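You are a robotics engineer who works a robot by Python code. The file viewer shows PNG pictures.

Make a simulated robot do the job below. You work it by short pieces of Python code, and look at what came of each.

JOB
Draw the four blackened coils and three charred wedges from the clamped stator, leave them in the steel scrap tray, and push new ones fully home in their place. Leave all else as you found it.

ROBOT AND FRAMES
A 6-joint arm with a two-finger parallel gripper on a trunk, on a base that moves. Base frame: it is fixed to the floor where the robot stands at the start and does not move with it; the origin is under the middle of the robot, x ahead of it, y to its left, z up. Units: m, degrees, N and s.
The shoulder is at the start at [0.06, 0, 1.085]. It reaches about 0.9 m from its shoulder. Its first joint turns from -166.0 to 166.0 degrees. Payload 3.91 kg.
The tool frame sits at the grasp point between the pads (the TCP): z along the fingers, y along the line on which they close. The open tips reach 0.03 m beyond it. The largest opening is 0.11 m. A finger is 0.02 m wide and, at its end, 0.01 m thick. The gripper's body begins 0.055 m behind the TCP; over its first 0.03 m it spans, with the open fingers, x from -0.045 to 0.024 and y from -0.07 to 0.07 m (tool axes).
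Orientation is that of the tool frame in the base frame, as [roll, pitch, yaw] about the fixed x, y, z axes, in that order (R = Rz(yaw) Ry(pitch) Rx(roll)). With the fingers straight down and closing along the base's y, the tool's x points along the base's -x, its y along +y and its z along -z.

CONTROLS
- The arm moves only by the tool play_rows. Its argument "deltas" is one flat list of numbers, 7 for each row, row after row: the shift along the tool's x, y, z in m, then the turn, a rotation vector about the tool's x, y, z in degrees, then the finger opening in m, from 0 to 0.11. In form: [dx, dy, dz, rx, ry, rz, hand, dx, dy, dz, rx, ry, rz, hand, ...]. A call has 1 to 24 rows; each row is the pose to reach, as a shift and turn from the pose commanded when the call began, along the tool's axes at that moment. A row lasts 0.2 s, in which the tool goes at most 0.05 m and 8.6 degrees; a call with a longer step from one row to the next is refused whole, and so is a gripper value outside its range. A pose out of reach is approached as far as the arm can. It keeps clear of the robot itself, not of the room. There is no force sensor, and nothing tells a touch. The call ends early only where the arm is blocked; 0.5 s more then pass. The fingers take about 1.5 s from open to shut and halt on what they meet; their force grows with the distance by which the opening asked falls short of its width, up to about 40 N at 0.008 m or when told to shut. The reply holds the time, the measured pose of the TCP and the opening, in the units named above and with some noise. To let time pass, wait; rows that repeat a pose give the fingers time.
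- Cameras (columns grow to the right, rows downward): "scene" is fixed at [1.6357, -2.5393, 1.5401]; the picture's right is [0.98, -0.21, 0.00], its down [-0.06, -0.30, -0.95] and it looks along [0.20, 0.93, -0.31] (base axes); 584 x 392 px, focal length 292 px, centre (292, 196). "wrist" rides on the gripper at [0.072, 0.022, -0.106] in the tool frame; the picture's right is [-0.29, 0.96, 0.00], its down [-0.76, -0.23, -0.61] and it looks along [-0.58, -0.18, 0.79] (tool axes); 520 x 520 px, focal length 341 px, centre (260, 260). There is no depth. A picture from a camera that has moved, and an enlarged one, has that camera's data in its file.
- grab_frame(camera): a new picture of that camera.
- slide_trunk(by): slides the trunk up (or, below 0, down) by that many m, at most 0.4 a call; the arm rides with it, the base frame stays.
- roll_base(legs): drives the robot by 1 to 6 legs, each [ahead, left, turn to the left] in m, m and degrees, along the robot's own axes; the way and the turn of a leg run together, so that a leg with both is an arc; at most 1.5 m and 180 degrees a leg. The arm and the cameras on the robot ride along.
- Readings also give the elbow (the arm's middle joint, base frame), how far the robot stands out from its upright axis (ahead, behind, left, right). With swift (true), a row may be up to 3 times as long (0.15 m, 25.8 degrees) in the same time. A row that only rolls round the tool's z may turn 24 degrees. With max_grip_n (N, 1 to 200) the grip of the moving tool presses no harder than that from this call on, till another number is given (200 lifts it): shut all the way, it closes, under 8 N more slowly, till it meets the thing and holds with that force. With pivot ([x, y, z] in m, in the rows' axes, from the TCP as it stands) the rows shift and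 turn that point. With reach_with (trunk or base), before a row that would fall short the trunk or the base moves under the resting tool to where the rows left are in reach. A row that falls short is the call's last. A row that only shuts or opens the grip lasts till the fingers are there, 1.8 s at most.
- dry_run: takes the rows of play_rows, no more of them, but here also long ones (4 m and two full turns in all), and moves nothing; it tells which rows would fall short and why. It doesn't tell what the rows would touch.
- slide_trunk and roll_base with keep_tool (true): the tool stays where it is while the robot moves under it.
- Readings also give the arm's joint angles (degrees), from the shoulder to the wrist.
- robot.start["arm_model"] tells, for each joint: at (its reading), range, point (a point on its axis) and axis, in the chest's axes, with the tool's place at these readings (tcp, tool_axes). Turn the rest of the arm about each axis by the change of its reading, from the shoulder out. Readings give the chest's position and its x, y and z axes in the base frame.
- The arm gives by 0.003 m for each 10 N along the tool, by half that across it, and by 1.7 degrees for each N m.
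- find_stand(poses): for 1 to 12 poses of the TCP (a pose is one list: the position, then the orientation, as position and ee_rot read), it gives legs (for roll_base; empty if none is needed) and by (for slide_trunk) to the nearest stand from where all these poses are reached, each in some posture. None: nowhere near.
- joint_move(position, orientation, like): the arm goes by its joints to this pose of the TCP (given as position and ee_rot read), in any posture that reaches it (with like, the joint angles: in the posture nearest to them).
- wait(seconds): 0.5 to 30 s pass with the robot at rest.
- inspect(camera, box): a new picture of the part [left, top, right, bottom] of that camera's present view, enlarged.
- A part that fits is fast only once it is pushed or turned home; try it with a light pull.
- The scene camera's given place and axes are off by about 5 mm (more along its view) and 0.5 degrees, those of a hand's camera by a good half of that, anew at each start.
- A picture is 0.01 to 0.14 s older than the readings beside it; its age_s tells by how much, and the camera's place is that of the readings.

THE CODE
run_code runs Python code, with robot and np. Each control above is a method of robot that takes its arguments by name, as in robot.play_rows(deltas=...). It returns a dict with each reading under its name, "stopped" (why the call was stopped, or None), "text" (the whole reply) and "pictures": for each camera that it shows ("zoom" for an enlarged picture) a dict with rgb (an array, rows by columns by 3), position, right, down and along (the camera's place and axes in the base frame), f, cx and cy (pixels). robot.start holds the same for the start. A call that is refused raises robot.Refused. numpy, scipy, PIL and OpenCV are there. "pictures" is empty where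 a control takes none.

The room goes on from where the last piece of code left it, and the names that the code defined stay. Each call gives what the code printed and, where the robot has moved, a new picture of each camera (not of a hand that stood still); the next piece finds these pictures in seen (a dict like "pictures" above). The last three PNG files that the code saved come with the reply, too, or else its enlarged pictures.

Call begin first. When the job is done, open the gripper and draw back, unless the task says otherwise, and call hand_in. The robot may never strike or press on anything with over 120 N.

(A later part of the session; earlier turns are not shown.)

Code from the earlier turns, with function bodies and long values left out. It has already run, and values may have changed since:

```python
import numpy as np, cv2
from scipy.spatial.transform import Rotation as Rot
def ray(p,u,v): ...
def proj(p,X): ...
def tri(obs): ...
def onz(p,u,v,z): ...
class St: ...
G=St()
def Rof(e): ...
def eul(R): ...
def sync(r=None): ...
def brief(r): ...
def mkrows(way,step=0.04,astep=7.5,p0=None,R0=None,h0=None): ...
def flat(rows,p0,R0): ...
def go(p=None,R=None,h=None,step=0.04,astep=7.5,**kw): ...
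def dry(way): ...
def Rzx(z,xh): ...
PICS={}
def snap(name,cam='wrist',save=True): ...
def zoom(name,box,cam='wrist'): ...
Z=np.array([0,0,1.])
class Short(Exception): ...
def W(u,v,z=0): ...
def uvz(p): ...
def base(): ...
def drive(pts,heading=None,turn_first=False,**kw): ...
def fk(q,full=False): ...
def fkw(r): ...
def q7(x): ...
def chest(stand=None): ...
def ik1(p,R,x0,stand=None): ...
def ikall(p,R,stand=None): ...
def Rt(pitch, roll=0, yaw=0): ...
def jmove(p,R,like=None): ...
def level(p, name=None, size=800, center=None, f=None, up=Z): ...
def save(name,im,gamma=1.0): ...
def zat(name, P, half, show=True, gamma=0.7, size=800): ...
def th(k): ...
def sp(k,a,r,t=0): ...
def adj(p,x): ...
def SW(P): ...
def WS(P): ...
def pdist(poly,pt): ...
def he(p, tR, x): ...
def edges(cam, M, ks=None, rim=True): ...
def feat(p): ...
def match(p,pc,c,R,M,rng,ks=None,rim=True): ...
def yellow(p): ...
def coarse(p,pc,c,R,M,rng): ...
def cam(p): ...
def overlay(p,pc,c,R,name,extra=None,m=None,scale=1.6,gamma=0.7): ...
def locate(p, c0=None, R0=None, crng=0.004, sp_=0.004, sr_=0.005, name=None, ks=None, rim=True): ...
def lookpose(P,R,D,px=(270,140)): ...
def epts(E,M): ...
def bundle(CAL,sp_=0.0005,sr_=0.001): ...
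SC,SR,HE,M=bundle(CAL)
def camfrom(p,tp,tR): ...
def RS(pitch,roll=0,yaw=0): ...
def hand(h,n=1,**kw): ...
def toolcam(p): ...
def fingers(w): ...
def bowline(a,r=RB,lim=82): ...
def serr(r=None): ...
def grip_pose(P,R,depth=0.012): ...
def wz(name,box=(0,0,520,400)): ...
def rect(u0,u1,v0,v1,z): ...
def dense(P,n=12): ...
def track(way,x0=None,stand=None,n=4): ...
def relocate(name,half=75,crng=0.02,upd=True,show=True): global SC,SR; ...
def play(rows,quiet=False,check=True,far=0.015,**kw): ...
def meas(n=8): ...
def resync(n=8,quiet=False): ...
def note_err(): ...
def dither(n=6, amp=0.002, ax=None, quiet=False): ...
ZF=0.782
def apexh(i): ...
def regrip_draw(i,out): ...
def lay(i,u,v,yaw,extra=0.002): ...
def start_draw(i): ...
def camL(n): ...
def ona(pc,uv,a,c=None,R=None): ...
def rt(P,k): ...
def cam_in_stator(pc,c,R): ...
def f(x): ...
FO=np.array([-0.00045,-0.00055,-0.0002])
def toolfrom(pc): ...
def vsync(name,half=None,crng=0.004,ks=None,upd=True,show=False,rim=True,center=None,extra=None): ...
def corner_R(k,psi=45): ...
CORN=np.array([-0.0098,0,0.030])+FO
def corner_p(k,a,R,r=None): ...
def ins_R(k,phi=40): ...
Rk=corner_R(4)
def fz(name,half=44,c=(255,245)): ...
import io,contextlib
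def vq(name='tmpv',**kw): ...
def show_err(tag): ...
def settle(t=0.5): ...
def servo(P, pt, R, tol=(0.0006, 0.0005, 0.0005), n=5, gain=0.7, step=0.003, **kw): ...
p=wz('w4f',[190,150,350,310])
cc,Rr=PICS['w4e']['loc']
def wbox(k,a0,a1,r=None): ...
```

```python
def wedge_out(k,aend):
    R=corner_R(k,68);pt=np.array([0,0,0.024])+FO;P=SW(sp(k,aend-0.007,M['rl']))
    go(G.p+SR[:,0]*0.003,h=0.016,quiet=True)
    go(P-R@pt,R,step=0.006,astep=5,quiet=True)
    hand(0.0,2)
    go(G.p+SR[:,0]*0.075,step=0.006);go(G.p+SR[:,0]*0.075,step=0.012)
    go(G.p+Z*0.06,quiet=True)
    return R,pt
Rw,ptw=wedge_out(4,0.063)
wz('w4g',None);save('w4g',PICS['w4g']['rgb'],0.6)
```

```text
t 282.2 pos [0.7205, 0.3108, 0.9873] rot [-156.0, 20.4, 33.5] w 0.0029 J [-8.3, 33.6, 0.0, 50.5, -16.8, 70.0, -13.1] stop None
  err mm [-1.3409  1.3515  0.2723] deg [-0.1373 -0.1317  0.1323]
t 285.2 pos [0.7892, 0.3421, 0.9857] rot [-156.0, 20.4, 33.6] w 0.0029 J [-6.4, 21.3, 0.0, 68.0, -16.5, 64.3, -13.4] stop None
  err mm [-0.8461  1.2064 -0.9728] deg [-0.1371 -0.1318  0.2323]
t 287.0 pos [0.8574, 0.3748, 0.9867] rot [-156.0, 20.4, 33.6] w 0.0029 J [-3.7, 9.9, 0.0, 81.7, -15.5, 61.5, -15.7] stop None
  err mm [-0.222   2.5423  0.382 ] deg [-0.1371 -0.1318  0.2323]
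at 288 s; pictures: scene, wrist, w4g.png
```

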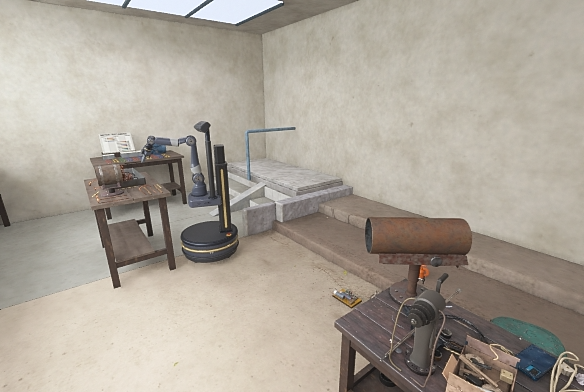

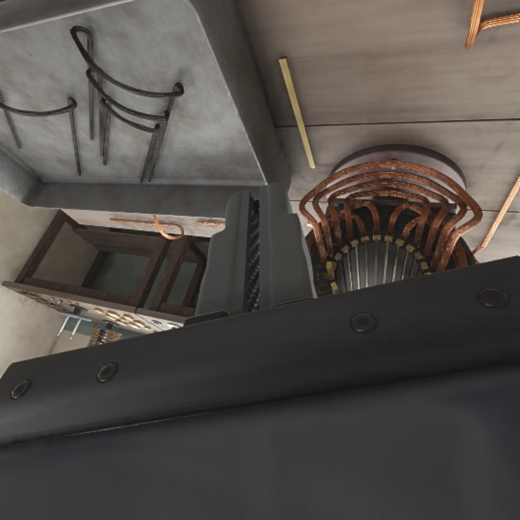

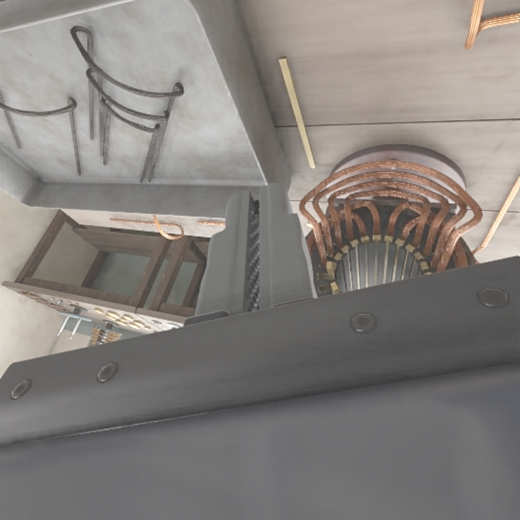

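```python
def wedge_drop(u,v,yaw,name):
    R=Rt(68,180,yaw);pt=np.array([0,0,0.024])
    play(mkrows([(W(0.30,0.13,1.02)-R@pt,R),(W(u,v,0.92)-R@pt,R),(W(u,v,0.84)-R@pt,R)]),quiet=True)
    go(W(u,v,ZF+0.017)-R@pt,R,step=0.012)
    hand(0.016,2,quiet=True)
    go(G.p+Z*0.05,quiet=True);go(W(0.28,0.2,1.02)-R@pt,h=0.06,quiet=True)
    wz(name,None);save(name,PICS[name]['rgb'],0.7)
wedge_drop(0.18,0.188,-18,'t7')
```

```text
t 291.5 pos [0.6864, 0.4754, 0.8219] rot [-179.9, 21.7, 6.8] w 0.0029 J [13.9, 46.2, 0.0, 56.2, 6.9, 57.1, -17.9] stop None
  err mm [0.3338 2.5191 0.6476] deg [-0.004  -0.314   0.1197]
at 295 s; pictures: scene, wrist, t7.png
```

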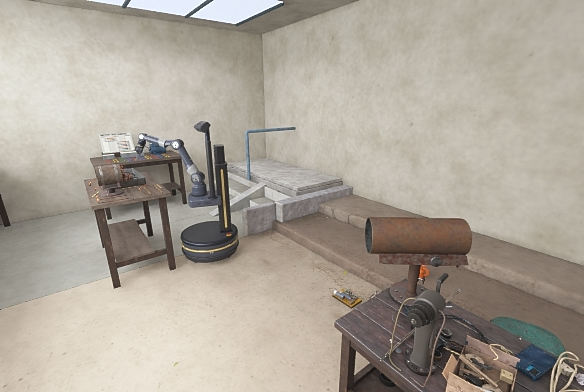

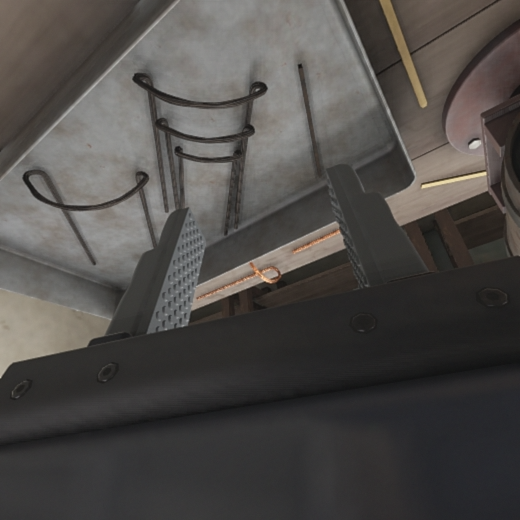

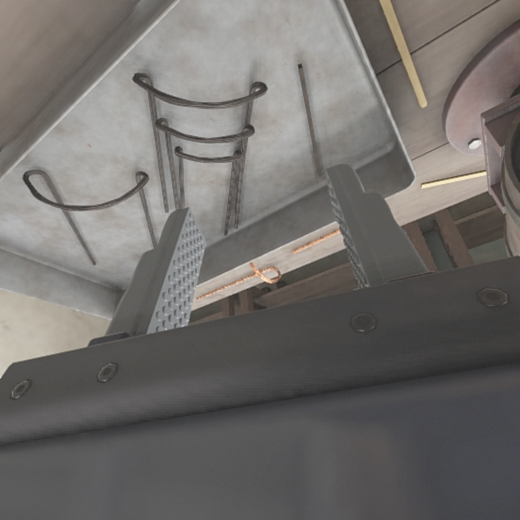

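```python
def wedge_approach(k):
    R=corner_R(k)
    way=[(W(0.3,0.05,1.08),RS(55,180),0.0125),(corner_p(k,0.12,R)+Z*0.02,R),(corner_p(k,0.05,R),R)]
    track(way);play(mkrows(way),quiet=True);settle()
    vsync('w%da'%k,show=True,crng=0.005)
    servo(SW(sp(k,0.028,M['rl'])),CORN,R,tol=(0.001,0.0007,0.0007),step=0.006)
    servo(SW(sp(k,0.0172,M['rl'])),CORN,R)
    fz('w%dz'%k,55,(255,230))
wedge_approach(2)
```

```text
[0.3  0.05 1.08] [ 14.  12.  65.  19.  74. -33.] 0.0
   [0.2356 0.006  1.0129] [-12.  10.  92. -60.  32.  10.] 0.0
   [0.1656 0.0061 0.9932] [-13.  22.  81. -62.  33.  12.] 0.0
 loc n 107 med px 0.14 d mm [ 0.4433 -0.4902 -0.1155] deg [-0.092   0.0512  0.0885]
 vsync tip err mm [-2.5363  0.3409 -0.9396] deg [-0.2029 -0.2985  0.1926]
  servo err [2.5  0.42 0.86] [0.17 0.06 0.23]
  servo err [0.66 0.09 0.01] [0.16 0.06 0.23]
  servo err [ 0.92 -0.38  0.16] [0.12 0.07 0.29]
  servo err [ 0.06 -0.64  0.25] [0.13 0.05 0.29]
  servo err [-0.21  0.02  0.43] [0.12 0.03 0.26]
at 305 s; pictures: scene, wrist, w2ao.png, w2z.png
```

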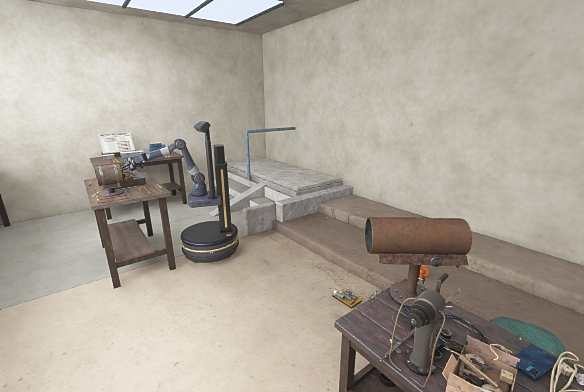

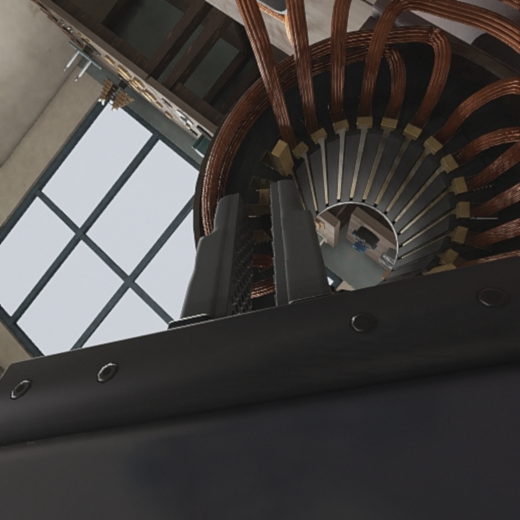

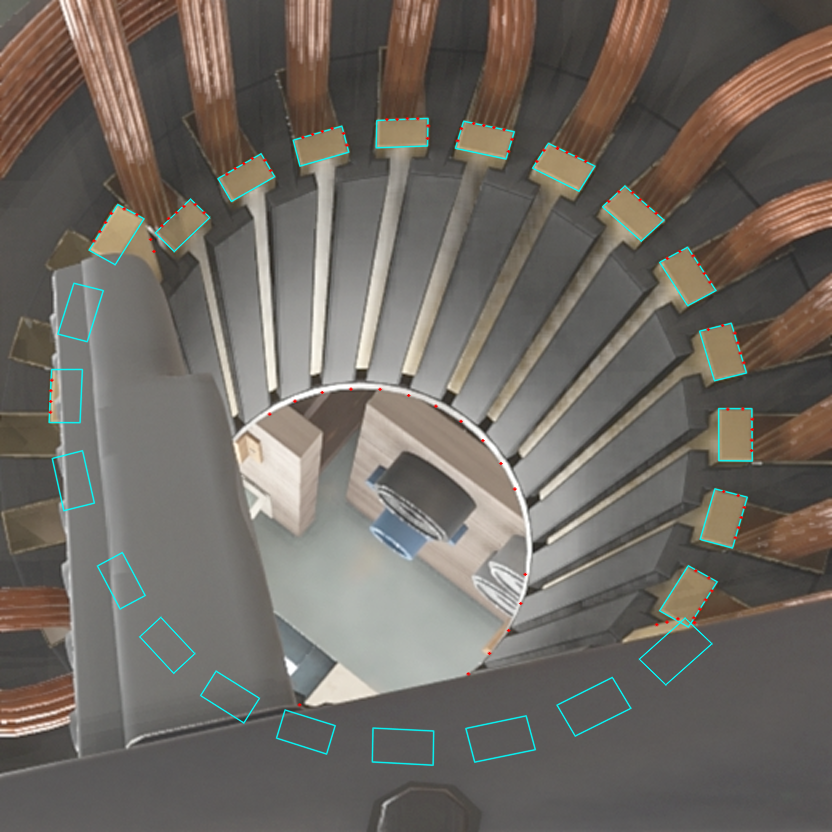

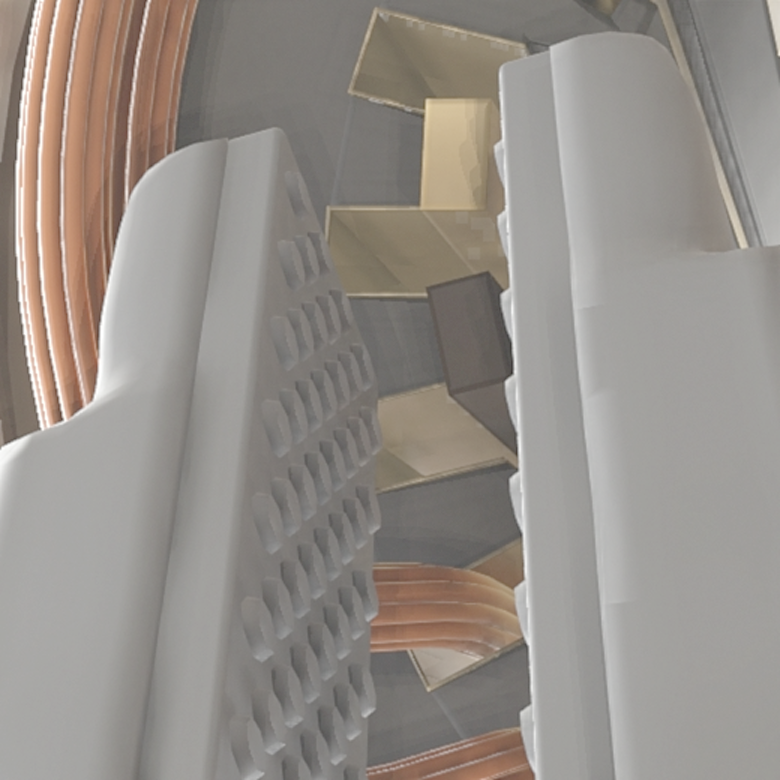

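```python
def wedge_pull(k):
    hand(0.0,2)
    go(G.p+SR[:,0]*0.012,step=0.0015);go(G.p+SR[:,0]*0.028,step=0.004)
    hand(0.04,2,quiet=True)
    vsync('w%de'%k,crng=0.002,upd=False)
    p=wz('w%df'%k,[190,150,350,310]);cc,Rr=PICS['w%de'%k]['loc']
    overlay(p,cam(p),cc,Rr,'w%dfo'%k,[(cc+P@Rr.T,(255,0,0)) for P in wbox(k,0,0.0629)],gamma=0.5)
wedge_pull(2)
```

```text
t 305.6 pos [0.7089, 0.2874, 0.9935] rot [-118.3, 25.6, 63.4] w 0.0032 J [-14.4, 26.2, 0.0, 75.3, -61.2, 34.4, 10.9] stop None
  err mm [-1.8468  1.3802  0.1169] deg [ 0.0184 -0.0872  0.29  ]
t 307.6 pos [0.7203, 0.294, 0.9935] rot [-118.2, 25.7, 63.3] w 0.0032 J [-14.3, 24.5, 0.0, 77.8, -62.1, 34.1, 12.0] stop None
  err mm [-0.733   2.6339  0.1737] deg [0.0265 0.0472 0.1467]
t 309.3 pos [0.747, 0.3036, 0.9925] rot [-118.3, 25.6, 63.4] w 0.0032 J [-14.0, 20.2, 0.0, 83.4, -63.7, 33.1, 13.8] stop None
  err mm [-0.4615  0.2457 -0.6938] deg [ 0.0184 -0.0872  0.29  ]
 loc n 135 med px 0.14 d mm [1.7239 1.0454 1.3485] deg [-0.0558  0.0054  0.1034]
 vsync tip err mm [-0.2534 -0.4151  0.4367] deg [ 0.1407 -0.0016  0.1635]
at 311 s; pictures: scene, wrist, w2fo.png
```

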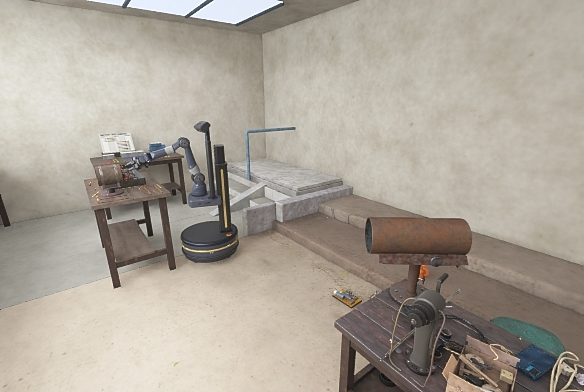

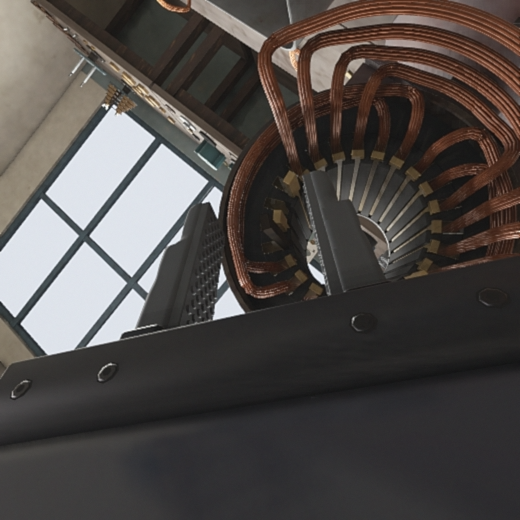

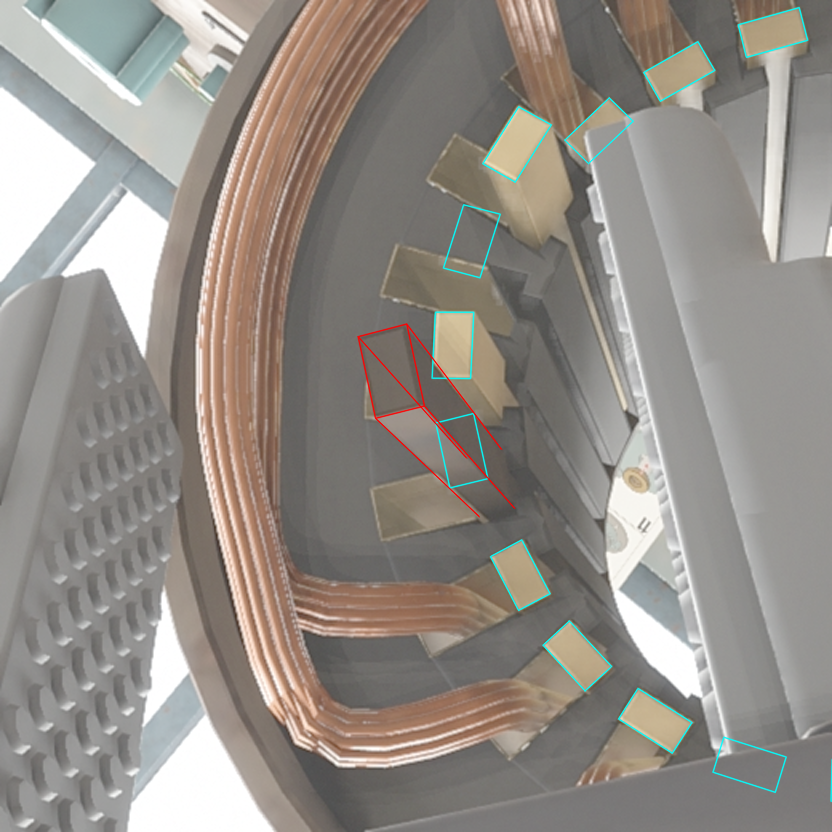

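```python
def wedge_drop(u,v,yaw,name,h=0.022):
    R=Rt(68,180,yaw);pt=np.array([0,0,0.024])
    play(mkrows([(W(0.30,0.13,1.02)-R@pt,R),(W(u,v,0.92)-R@pt,R),(W(u,v,0.84)-R@pt,R)]),quiet=True)
    go(W(u,v,ZF+h)-R@pt,R,step=0.012)
    hand(0.016,2,quiet=True)
    go(G.p+Z*0.05,quiet=True);go(W(0.28,0.2,1.02)-R@pt,h=0.09,quiet=True)
    wz(name,None);save(name,PICS[name]['rgb'],0.7)
wedge_out(2,0.063)
wedge_drop(0.2,0.183,-6,'t8')
wedge_approach(19)
```

```text
t 314.1 pos [0.7313, 0.2896, 0.9986] rot [-125.3, 13.3, 42.3] w 0.003 J [-19.7, 32.5, 0.0, 60.3, -53.1, 66.7, 2.9] stop None
  err mm [-0.4015  0.4633  0.4006] deg [ 0.0372 -0.1202 -0.1064]
t 317.1 pos [0.7997, 0.322, 0.9978] rot [-125.2, 13.4, 42.3] w 0.003 J [-19.9, 20.7, 0.0, 77.1, -55.2, 64.0, 7.5] stop None
  err mm [ 0.2793  1.4431 -0.0446] deg [ 0.0995  0.0047 -0.1296]
t 318.9 pos [0.8661, 0.3544, 0.9983] rot [-125.2, 13.4, 42.4] w 0.003 J [-19.7, 9.4, 0.0, 90.8, -56.1, 62.4, 9.6] stop None
  err mm [-0.8577  3.2568  0.8103] deg [ 0.0995  0.0048 -0.0296]
t 323.9 pos [0.7066, 0.4793, 0.8271] rot [-179.8, 22.1, 18.5] w 0.003 J [16.2, 43.7, 0.0, 59.7, 12.6, 57.9, -34.2] stop None
  err mm [-0.0706  0.8027  0.8476] deg [ 0.1949  0.0798 -0.2182]
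   [0.3  0.05 1.08] [ 14.  12.  65.  19.  74. -33.] 0.0
   [ 0.2355 -0.0462  0.9995] [  5.  14.  82.  43.  54. -32.] 0.0
   [ 0.1655 -0.0462  0.9799] [  2.  25.  72.  41.  51. -29.] 0.0
 loc n 114 med px 0.14 d mm [-0.7417  0.1288  0.014 ] deg [-0.0534 -0.2258 -0.0351]
 vsync tip err mm [ 1.2774 -0.9201  1.0074] deg [ 0.02    0.2094 -0.0369]
  servo err [-0.29  0.4  -1.02] [0.   0.2  0.02]
  servo err [-0.27  0.4  -1.06] [0.01 0.22 0.01]
  servo err [0.01 0.14 0.7 ] [-0.01  0.14 -0.04]
  servo err [-1.02  0.07  1.17] [-0.1   0.17  0.14]
  servo err [-0.51  0.11  0.38] [-0.09  0.18  0.11]
at 336 s; pictures: scene, wrist, t8.png, w19ao.png, w19z.png
```

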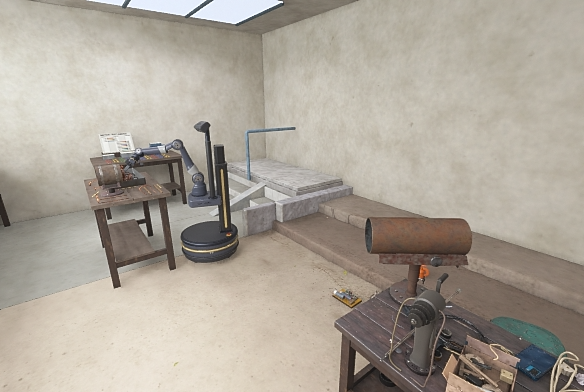

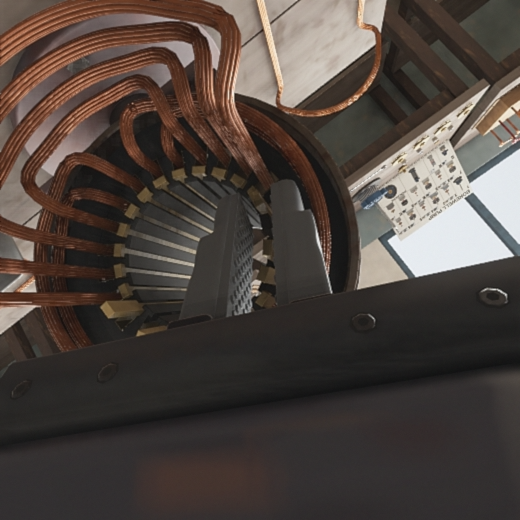

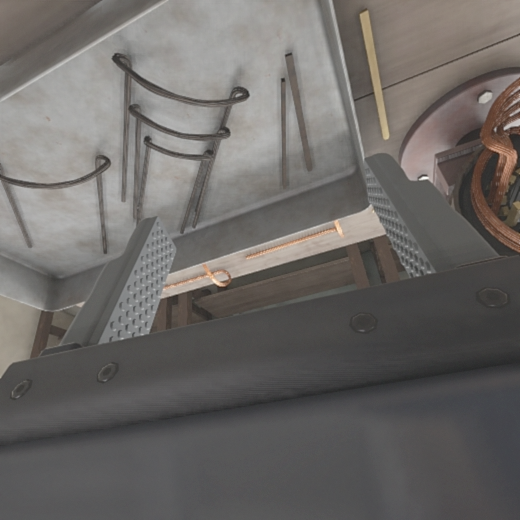

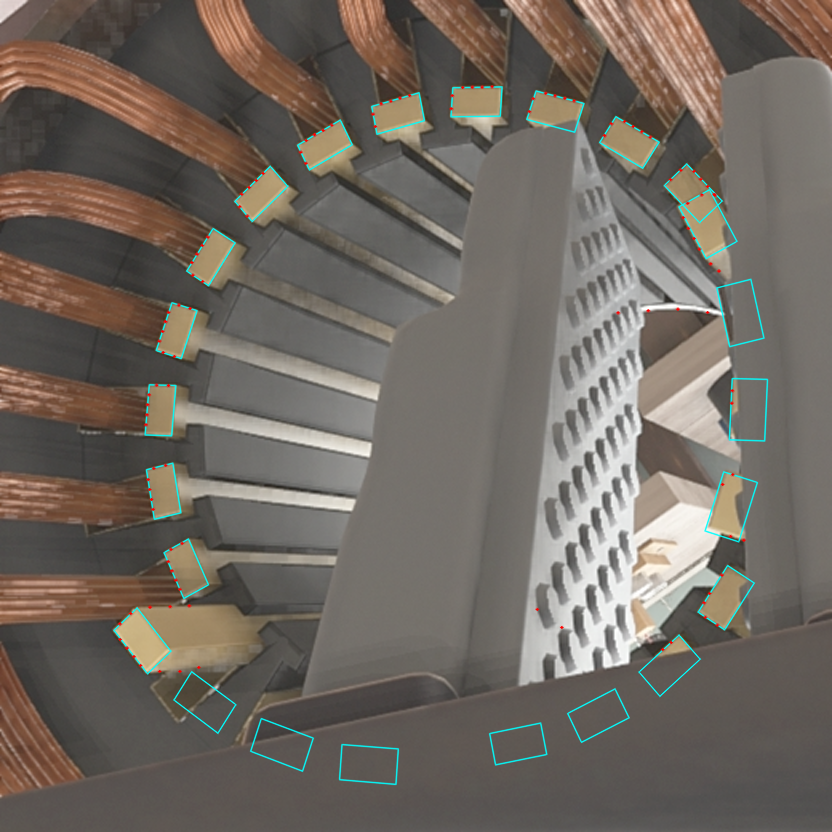

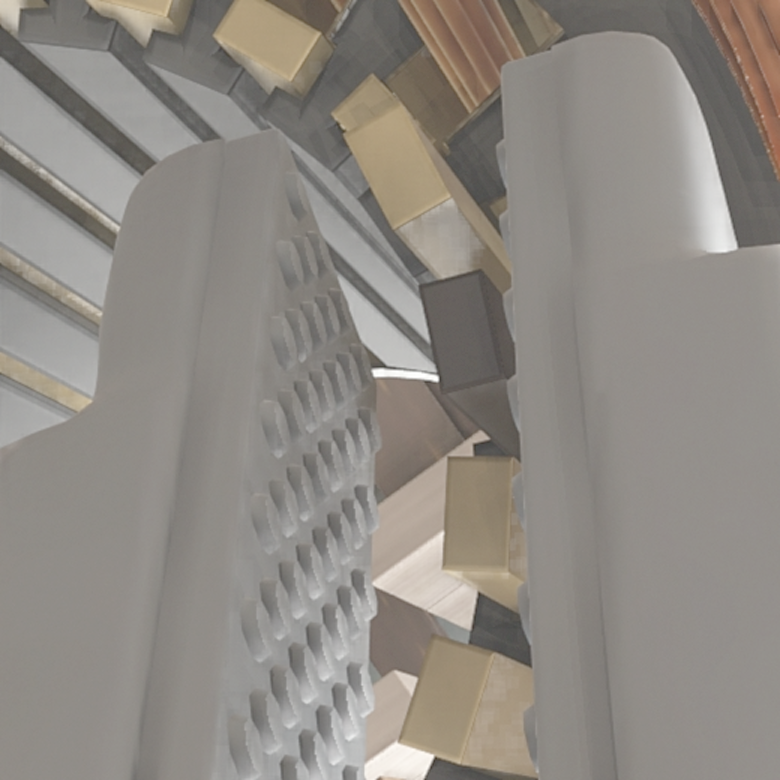

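```python
wedge_pull(19)
```

```text
t 336.9 pos [0.7318, 0.2413, 0.9809] rot [149.5, 40.8, 3.5] w 0.0032 J [-0.3, 29.0, 0.0, 65.7, 39.0, 50.8, -24.9] stop None
  err mm [-0.1557  2.1958  0.8739] deg [-0.1417 -0.2234 -0.072 ]
t 338.8 pos [0.7433, 0.246, 0.9812] rot [149.6, 40.8, 3.6] w 0.003 J [0.2, 27.1, 0.0, 68.4, 39.6, 50.5, -26.0] stop None
  err mm [0.2568 1.6808 1.2307] deg [-0.071  -0.2507 -0.0375]
t 340.7 pos [0.7686, 0.2575, 0.9801] rot [149.6, 40.8, 3.7] w 0.003 J [1.4, 23.1, 0.0, 74.0, 41.2, 50.2, -28.6] stop None
  err mm [0.0479 1.6033 0.2632] deg [-0.0708 -0.2507  0.0625]
 loc n 119 med px 0.21 d mm [-0.8638 -1.0721  1.1133] deg [ 0.0734 -0.1392 -0.1193]
 vsync tip err mm [-0.1828  0.8404 -0.6357] deg [-0.1983 -0.0507  0.1613]
at 342 s; pictures: scene, wrist, w19fo.png
```

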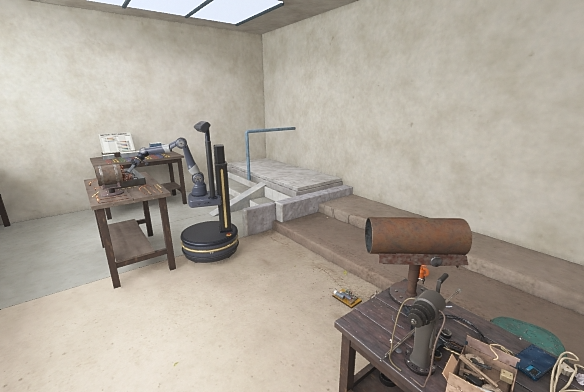

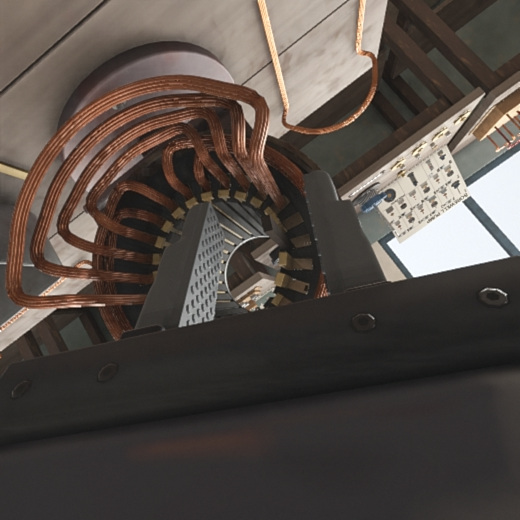

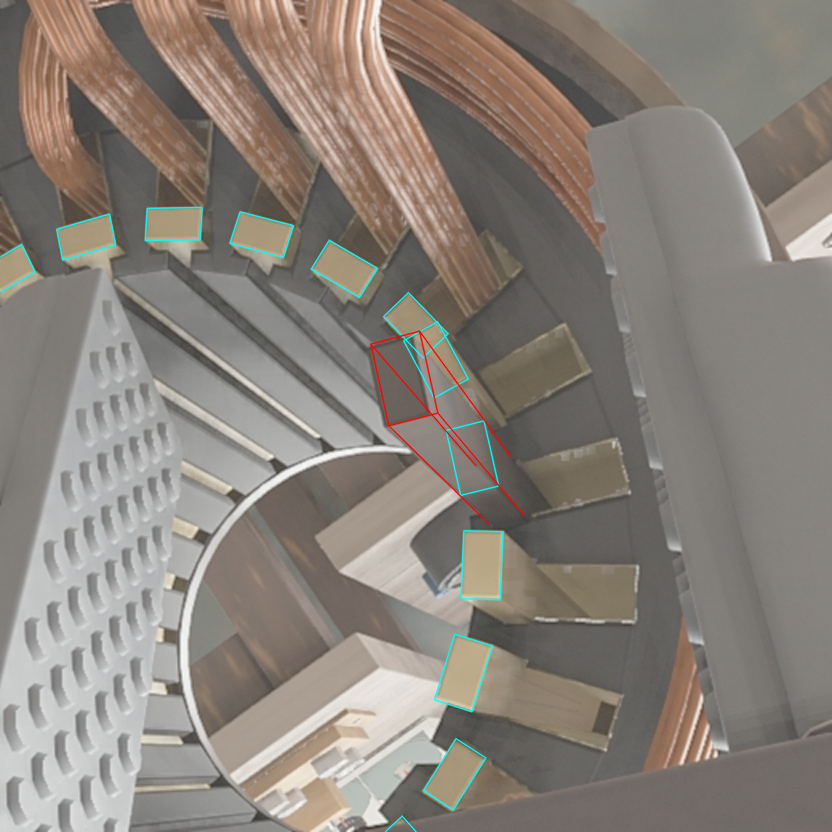

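```python
wedge_out(19,0.063)
wedge_drop(0.255,0.182,7,'t9')
R=RS(-3,-90,17)
way=[(W(0.3,0.05,1.08),RS(55,180),0.11),(W(0.3,0.0,1.06),RS(50,-90)),(lookpose(SC,R,0.3,(260,120)),R),(lookpose(SC,R,0.245,(260,120)),R)]
track(way)
```

```text
t 344.9 pos [0.7493, 0.2509, 0.9865] rot [156.3, 20.1, 16.1] w 0.0032 J [0.0, 37.5, 0.0, 44.5, 27.5, 83.6, -14.4] stop None
  err mm [-0.0971  0.5543 -0.8946] deg [ 0.2762 -0.4706  0.1559]
t 347.9 pos [0.8165, 0.2832, 0.9879] rot [156.3, 20.1, 16.1] w 0.003 J [3.1, 25.3, 0.0, 62.4, 28.6, 80.1, -19.9] stop None
  err mm [-0.5487  1.9435  0.8602] deg [ 0.2762 -0.4706  0.1559]
t 349.8 pos [0.8852, 0.3136, 0.9874] rot [156.3, 20.0, 16.0] w 0.003 J [7.1, 14.5, 0.0, 76.4, 29.5, 79.3, -24.9] stop None
  err mm [-0.4291  0.9804  0.7151] deg [ 0.2607 -0.5697  0.0562]
t 354.2 pos [0.7556, 0.5047, 0.8248] rot [179.9, 22.0, 31.6] w 0.003 J [21.6, 39.2, 0.0, 67.6, 19.0, 59.8, -55.5] stop None
  err mm [ 0.0753  2.4227 -1.4524] deg [-0.092  -0.0113 -0.0056]
   [0.3  0.05 1.08] [ 14.  12.  65.  19.  74. -33.] 0.0
   [ 0.3  -0.    1.06] [ 8.  5. 77. 20. 62. 60.] 0.0
   [0.2635 0.0412 0.9412] [ 23.  28. 104. 114.  70. -46.] 0.0
   [0.2085 0.0388 0.94  ] [ 18.  33.  96. 117.  65. -45.] 0.0
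at 357 s; pictures: scene, wrist, t9.png
```

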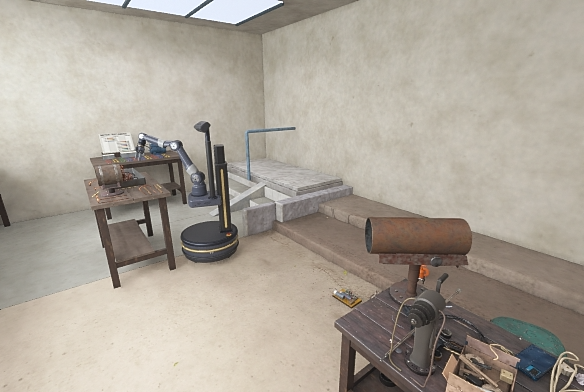

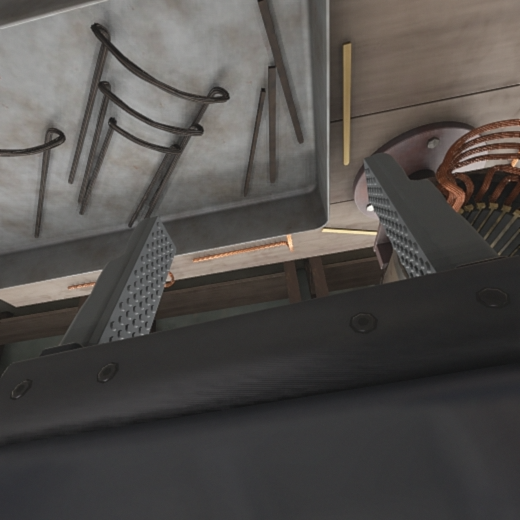

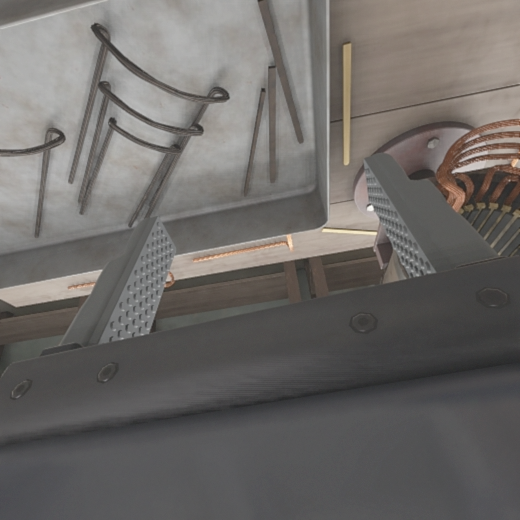

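```python
play(mkrows(way));settle()
c,Rr=relocate('k2',95,0.004,upd=False,show=True)
c2,R2=c,Rr
zat('k2a',SW(sp(3.2,0,0.048)),44,gamma=0.45,size=1000);zat('k2b',SW(sp(19,0,0.048)),44,gamma=0.45,size=1000)
```

```text
t 363.5 pos [0.7646, 0.3489, 0.9408] rot [86.9, 0.4, -48.0] w 0.1097 J [17.4, 32.1, 0.0, 96.6, 116.9, 64.7, -45.8] stop None
  err mm [-1.3053  1.3157  0.7508] deg [ 0.3063 -0.0577  0.3957]
 loc n 171 med px 0.28 d mm [-0.2647  0.3558  0.111 ] deg [-0.0666 -0.1897  0.1537]
 loc n 171 med px 0.28 d mm [-0.2656  0.3556  0.1105] deg [-0.0664 -0.1878  0.1527]
at 364 s; pictures: scene, wrist, k2o.png, k2aL.png, k2bL.png
```

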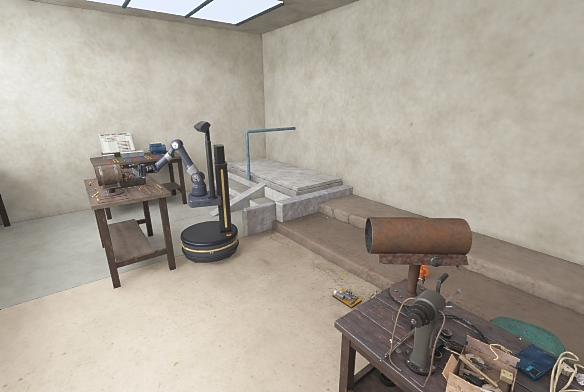

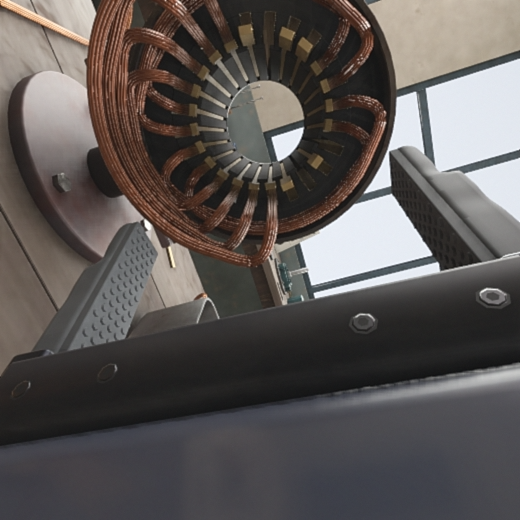

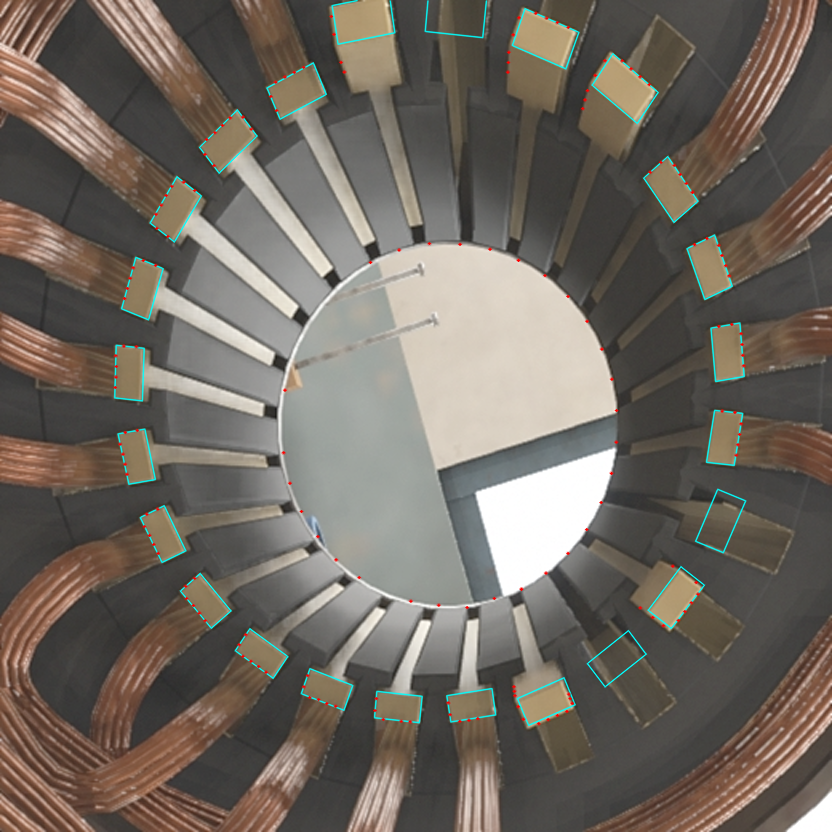

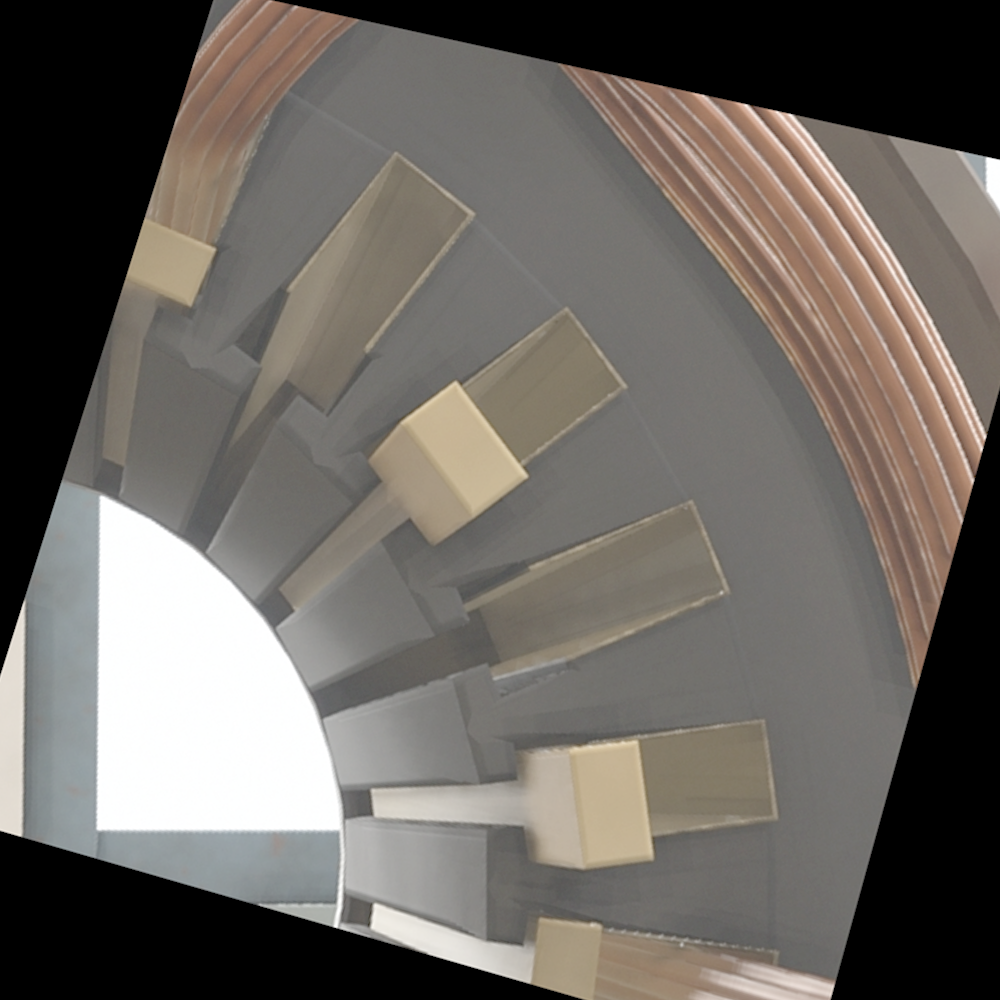

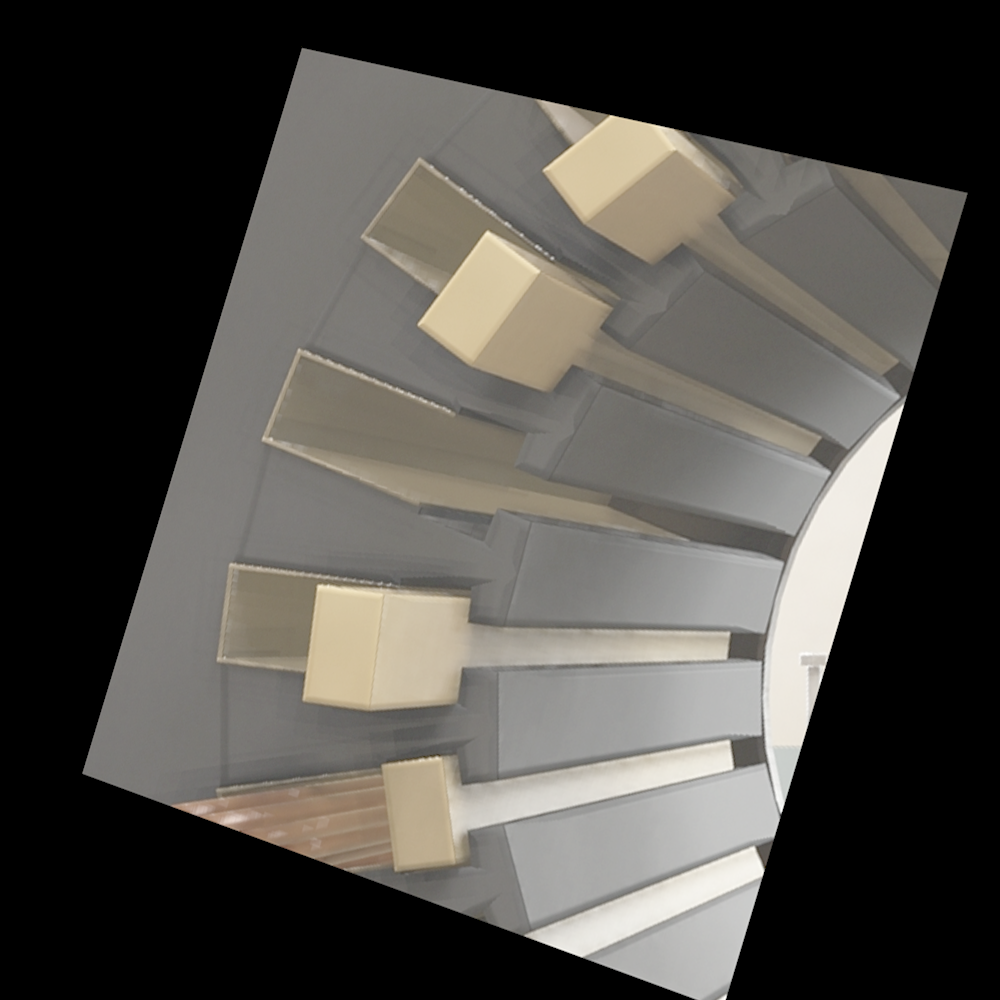

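```python
for k,n,uvs in [(2,'k2aL',[(287,291),(370,352),(235,346),(326,413)]),(4,'k2aL',[(571,660),(455,587),(499,696)]),(19,'k2bL',[(460,402),(419,513),(487,540),(528,432)])]:
    for uv in uvs: print(k,rt(ona(camL(n),uv,-0.002,c2,R2),k))
play(mkrows([(lookpose(SC,R,0.32,(260,120)),R),(W(0.3,0.0,1.04),RS(40,-90))]),quiet=True)
Rv=Rt(75,-90,0)
way=[(lookpose(W(0.345,-0.05,0.78),Rv,0.33,(260,110)),Rv)]
track(way);play(mkrows(way));settle()
p=wz('s0',[60,0,460,300]);save('s0',p['rgb'],0.8)
```

```text
2 [-2.     47.4863 -3.3028]
2 [-2.     47.6921  3.5965]
2 [-2.     42.3934 -3.7534]
2 [-2.     42.6049  3.795 ]
4 [-2.     47.7878  3.5253]
4 [-2.     42.4005 -3.9565]
4 [-2.     42.3621  3.9134]
19 [-2.     47.5839  4.1738]
19 [-2.     47.341  -3.9221]
19 [-2.     42.223  -3.8315]
19 [-2.     42.3931  4.0413]
   [ 0.3993 -0.0527  0.9878] [ 1. -1. 88.  6. 79. 70.] 0.0
t 367.5 pos [0.9773, 0.3473, 0.989] rot [165.3, 0.2, -65.4] w 0.1097 J [-0.7, -1.5, 0.0, 88.8, 4.8, 78.8, 71.3] stop None
  err mm [0.6072 2.686  1.1672] deg [ 0.1999 -0.3001 -0.0436]
at 368 s; pictures: scene, wrist, s0.png
```

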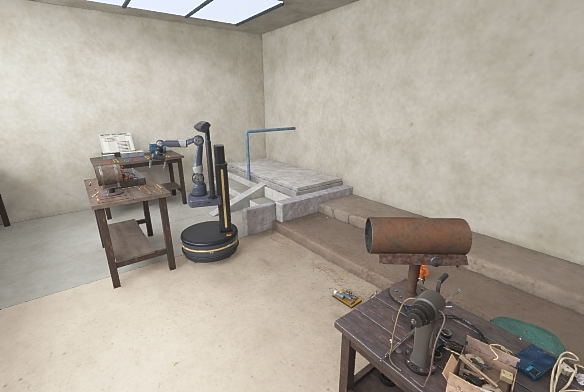

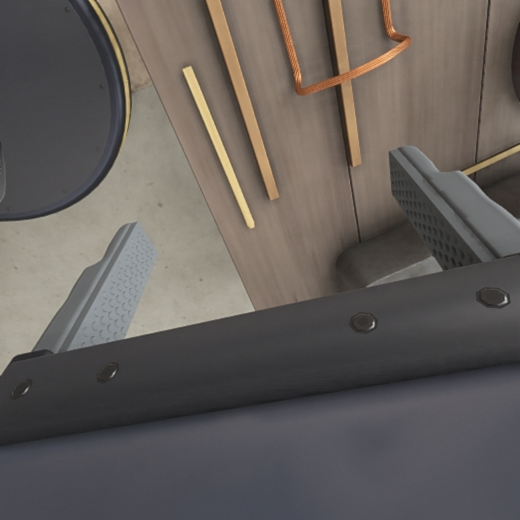

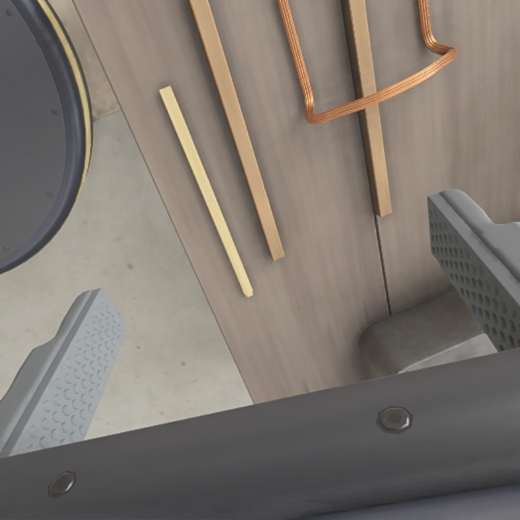

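```python
p=wz('s0b',[150,45,350,245]);save('s0b',p['rgb'],0.9)
Rv=Rt(75,-90,0)
go(W(0.40,-0.2,0.96),Rv,quiet=True);settle()
p=wz('s1',[100,0,460,360]);save('s1',cv2.resize(np.uint8(p['rgb']),None,fx=1.6,fy=1.6,interpolation=cv2.INTER_CUBIC),0.9)
go(W(0.32,-0.11,0.97),Rv,quiet=True);settle()
p=wz('s2',[0,0,400,400]);save('s2',cv2.resize(np.uint8(p['rgb']),None,fx=1.6,fy=1.6,interpolation=cv2.INTER_CUBIC),0.9)
```

```text
at 372 s; pictures: scene, wrist, s0b.png, s1.png, s2.png
```

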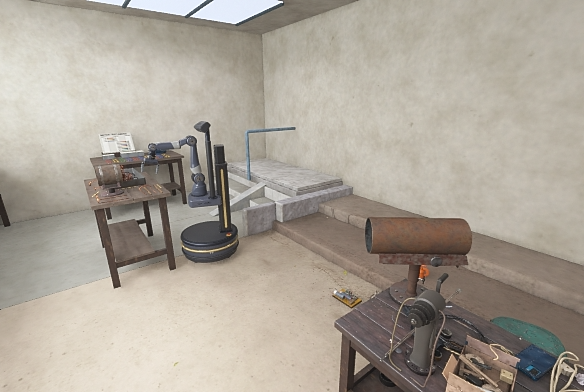

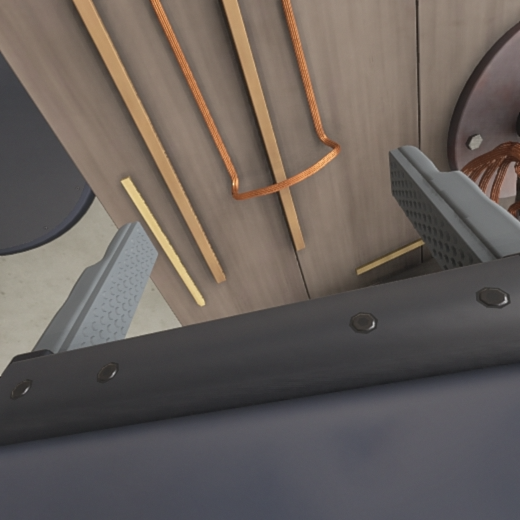

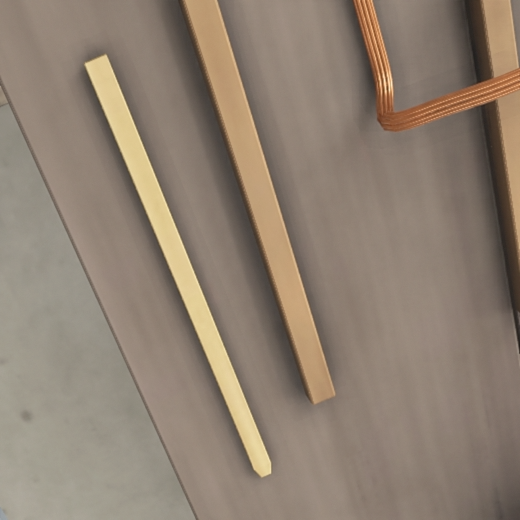

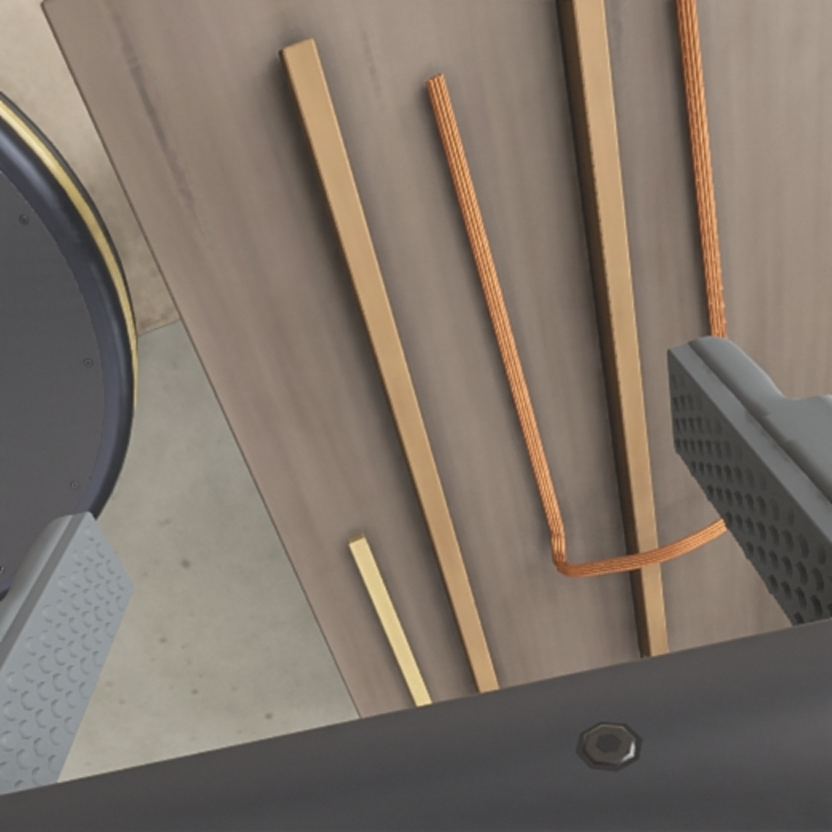

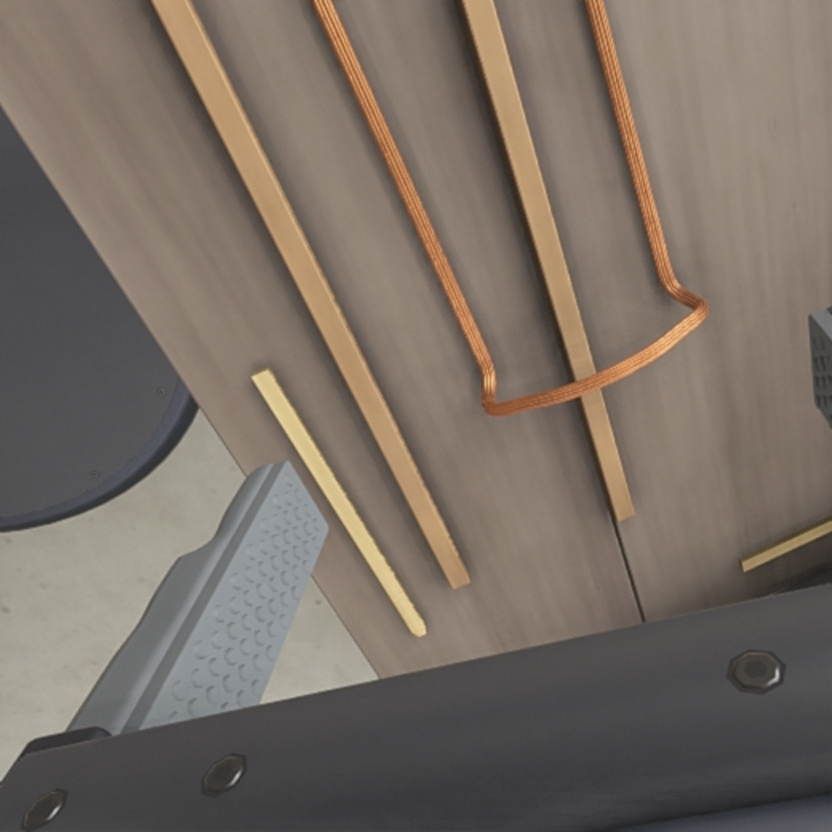

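```python
def T3(*o,sc=None):
    X,e=tri([(cam(PICS[n]),u/s,v/s) for n,u,v,s in o]);print('  ',uvz(X),np.round(np.array(e)*1000,2));return X
print('wedge butt');w1b=T3(('s0b',95.5,60,1),('s1',357,541,1.6),('s2',260.5,374.5,1.6))
print('wedge tip');w1t=T3(('s0b',264.5,476,1),('s2',422,635.5,1.6))
print(np.linalg.norm(w1t-w1b))
print('stick1 end');T3(('s0b',324,400,1),('s2',462,586,1.6));print(uvz(onz(cam(PICS['s1']),298/1.6,44/1.6,0.785)))
print('stick2 end');T3(('s0',385,214,1),('s2',626,518,1.6))
print('coil knee');T3(('s0b',388,122,1),('s1',560,565,1.6),('s2',490,407,1.6))
print('coil knee2');T3(('s0',455,53,1),('s2',704,310,1.6))
print('coil tip',uvz(onz(cam(PICS['s1']),435/1.6,78/1.6,0.782)))
print('table corner',uvz(onz(cam(PICS['s1']),46/1.6,3/1.6,0.778)),uvz(onz(cam(PICS['s1']),360/1.6,715/1.6,0.778)))
```

```text
wedge butt
   [ 0.3935 -0.0967  0.7843] [0.2  0.2  0.19]
wedge tip
   [0.3902 0.0607 0.782 ] [0.07 0.07]
0.1574602191925189
stick1 end
   [0.3587 0.0356 0.7886] [0.06 0.06]
[ 0.358  -0.2641  0.785 ]
stick2 end
   [0.2691 0.0345 0.7891] [0.41 0.41]
coil knee
   [ 0.313  -0.0518  0.7951] [0.15 0.13 0.18]
coil knee2
   [ 0.2152 -0.0589  0.802 ] [0.35 0.35]
coil tip [ 0.3185 -0.243   0.782 ]
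table corner [ 0.4216 -0.2936  0.778 ] [0.4221 0.0016 0.778 ]
at 372 s; pictures: none, as the robot has not moved
```

```python
ZT=0.780
def pickR(d,phi):
    d=np.array([d[0],d[1],0]);d/=np.linalg.norm(d);c,s=np.cos(np.radians(phi)),np.sin(np.radians(phi))
    return Rzx(d*c-Z*s,d*s+Z*c)
d1=w1t-w1b;d1[2]=0;d1/=np.linalg.norm(d1)
Rw=pickR(d1,40)
LOWC=np.array([-0.0098,0,0.030])+FO
Pg=w1t-d1*0.115;Pg[2]=ZT
tgt=Pg+Z*0.06-Rw@LOWC
print([np.round(x) for x in ikall(tgt,Rw)]);print(G.last['joint angles'])
for k in (2,4,19):
    R=ins_R(k);print(k,[np.round(x) for x in ikall(SW(sp(k,0.15,0.045))-R[:,2]*0.03,R)])
```

```text
[array([-32.,  16., 104., -49.,  79., -60.]), array([-32.,  16., 104., 131., -79., 120.])]
[-13.2, 9.5, 0.0, 81.1, 1.9, 74.8, 83.9]
2 [array([ 20.,  19.,  82.,  61.,  65., 138.]), array([  20.,   19.,   82., -119.,  -65.,  -42.])]
4 [array([ 26.,  29.,  82.,  79.,  79., 144.]), array([  26.,   29.,   82., -101.,  -79.,  -36.])]
19 [array([ -26.,   10.,  106.,  -97.,   43., -139.]), array([-26.,  10., 106.,  83., -43.,  41.])]
at 372 s; pictures: none, as the robot has not moved
```

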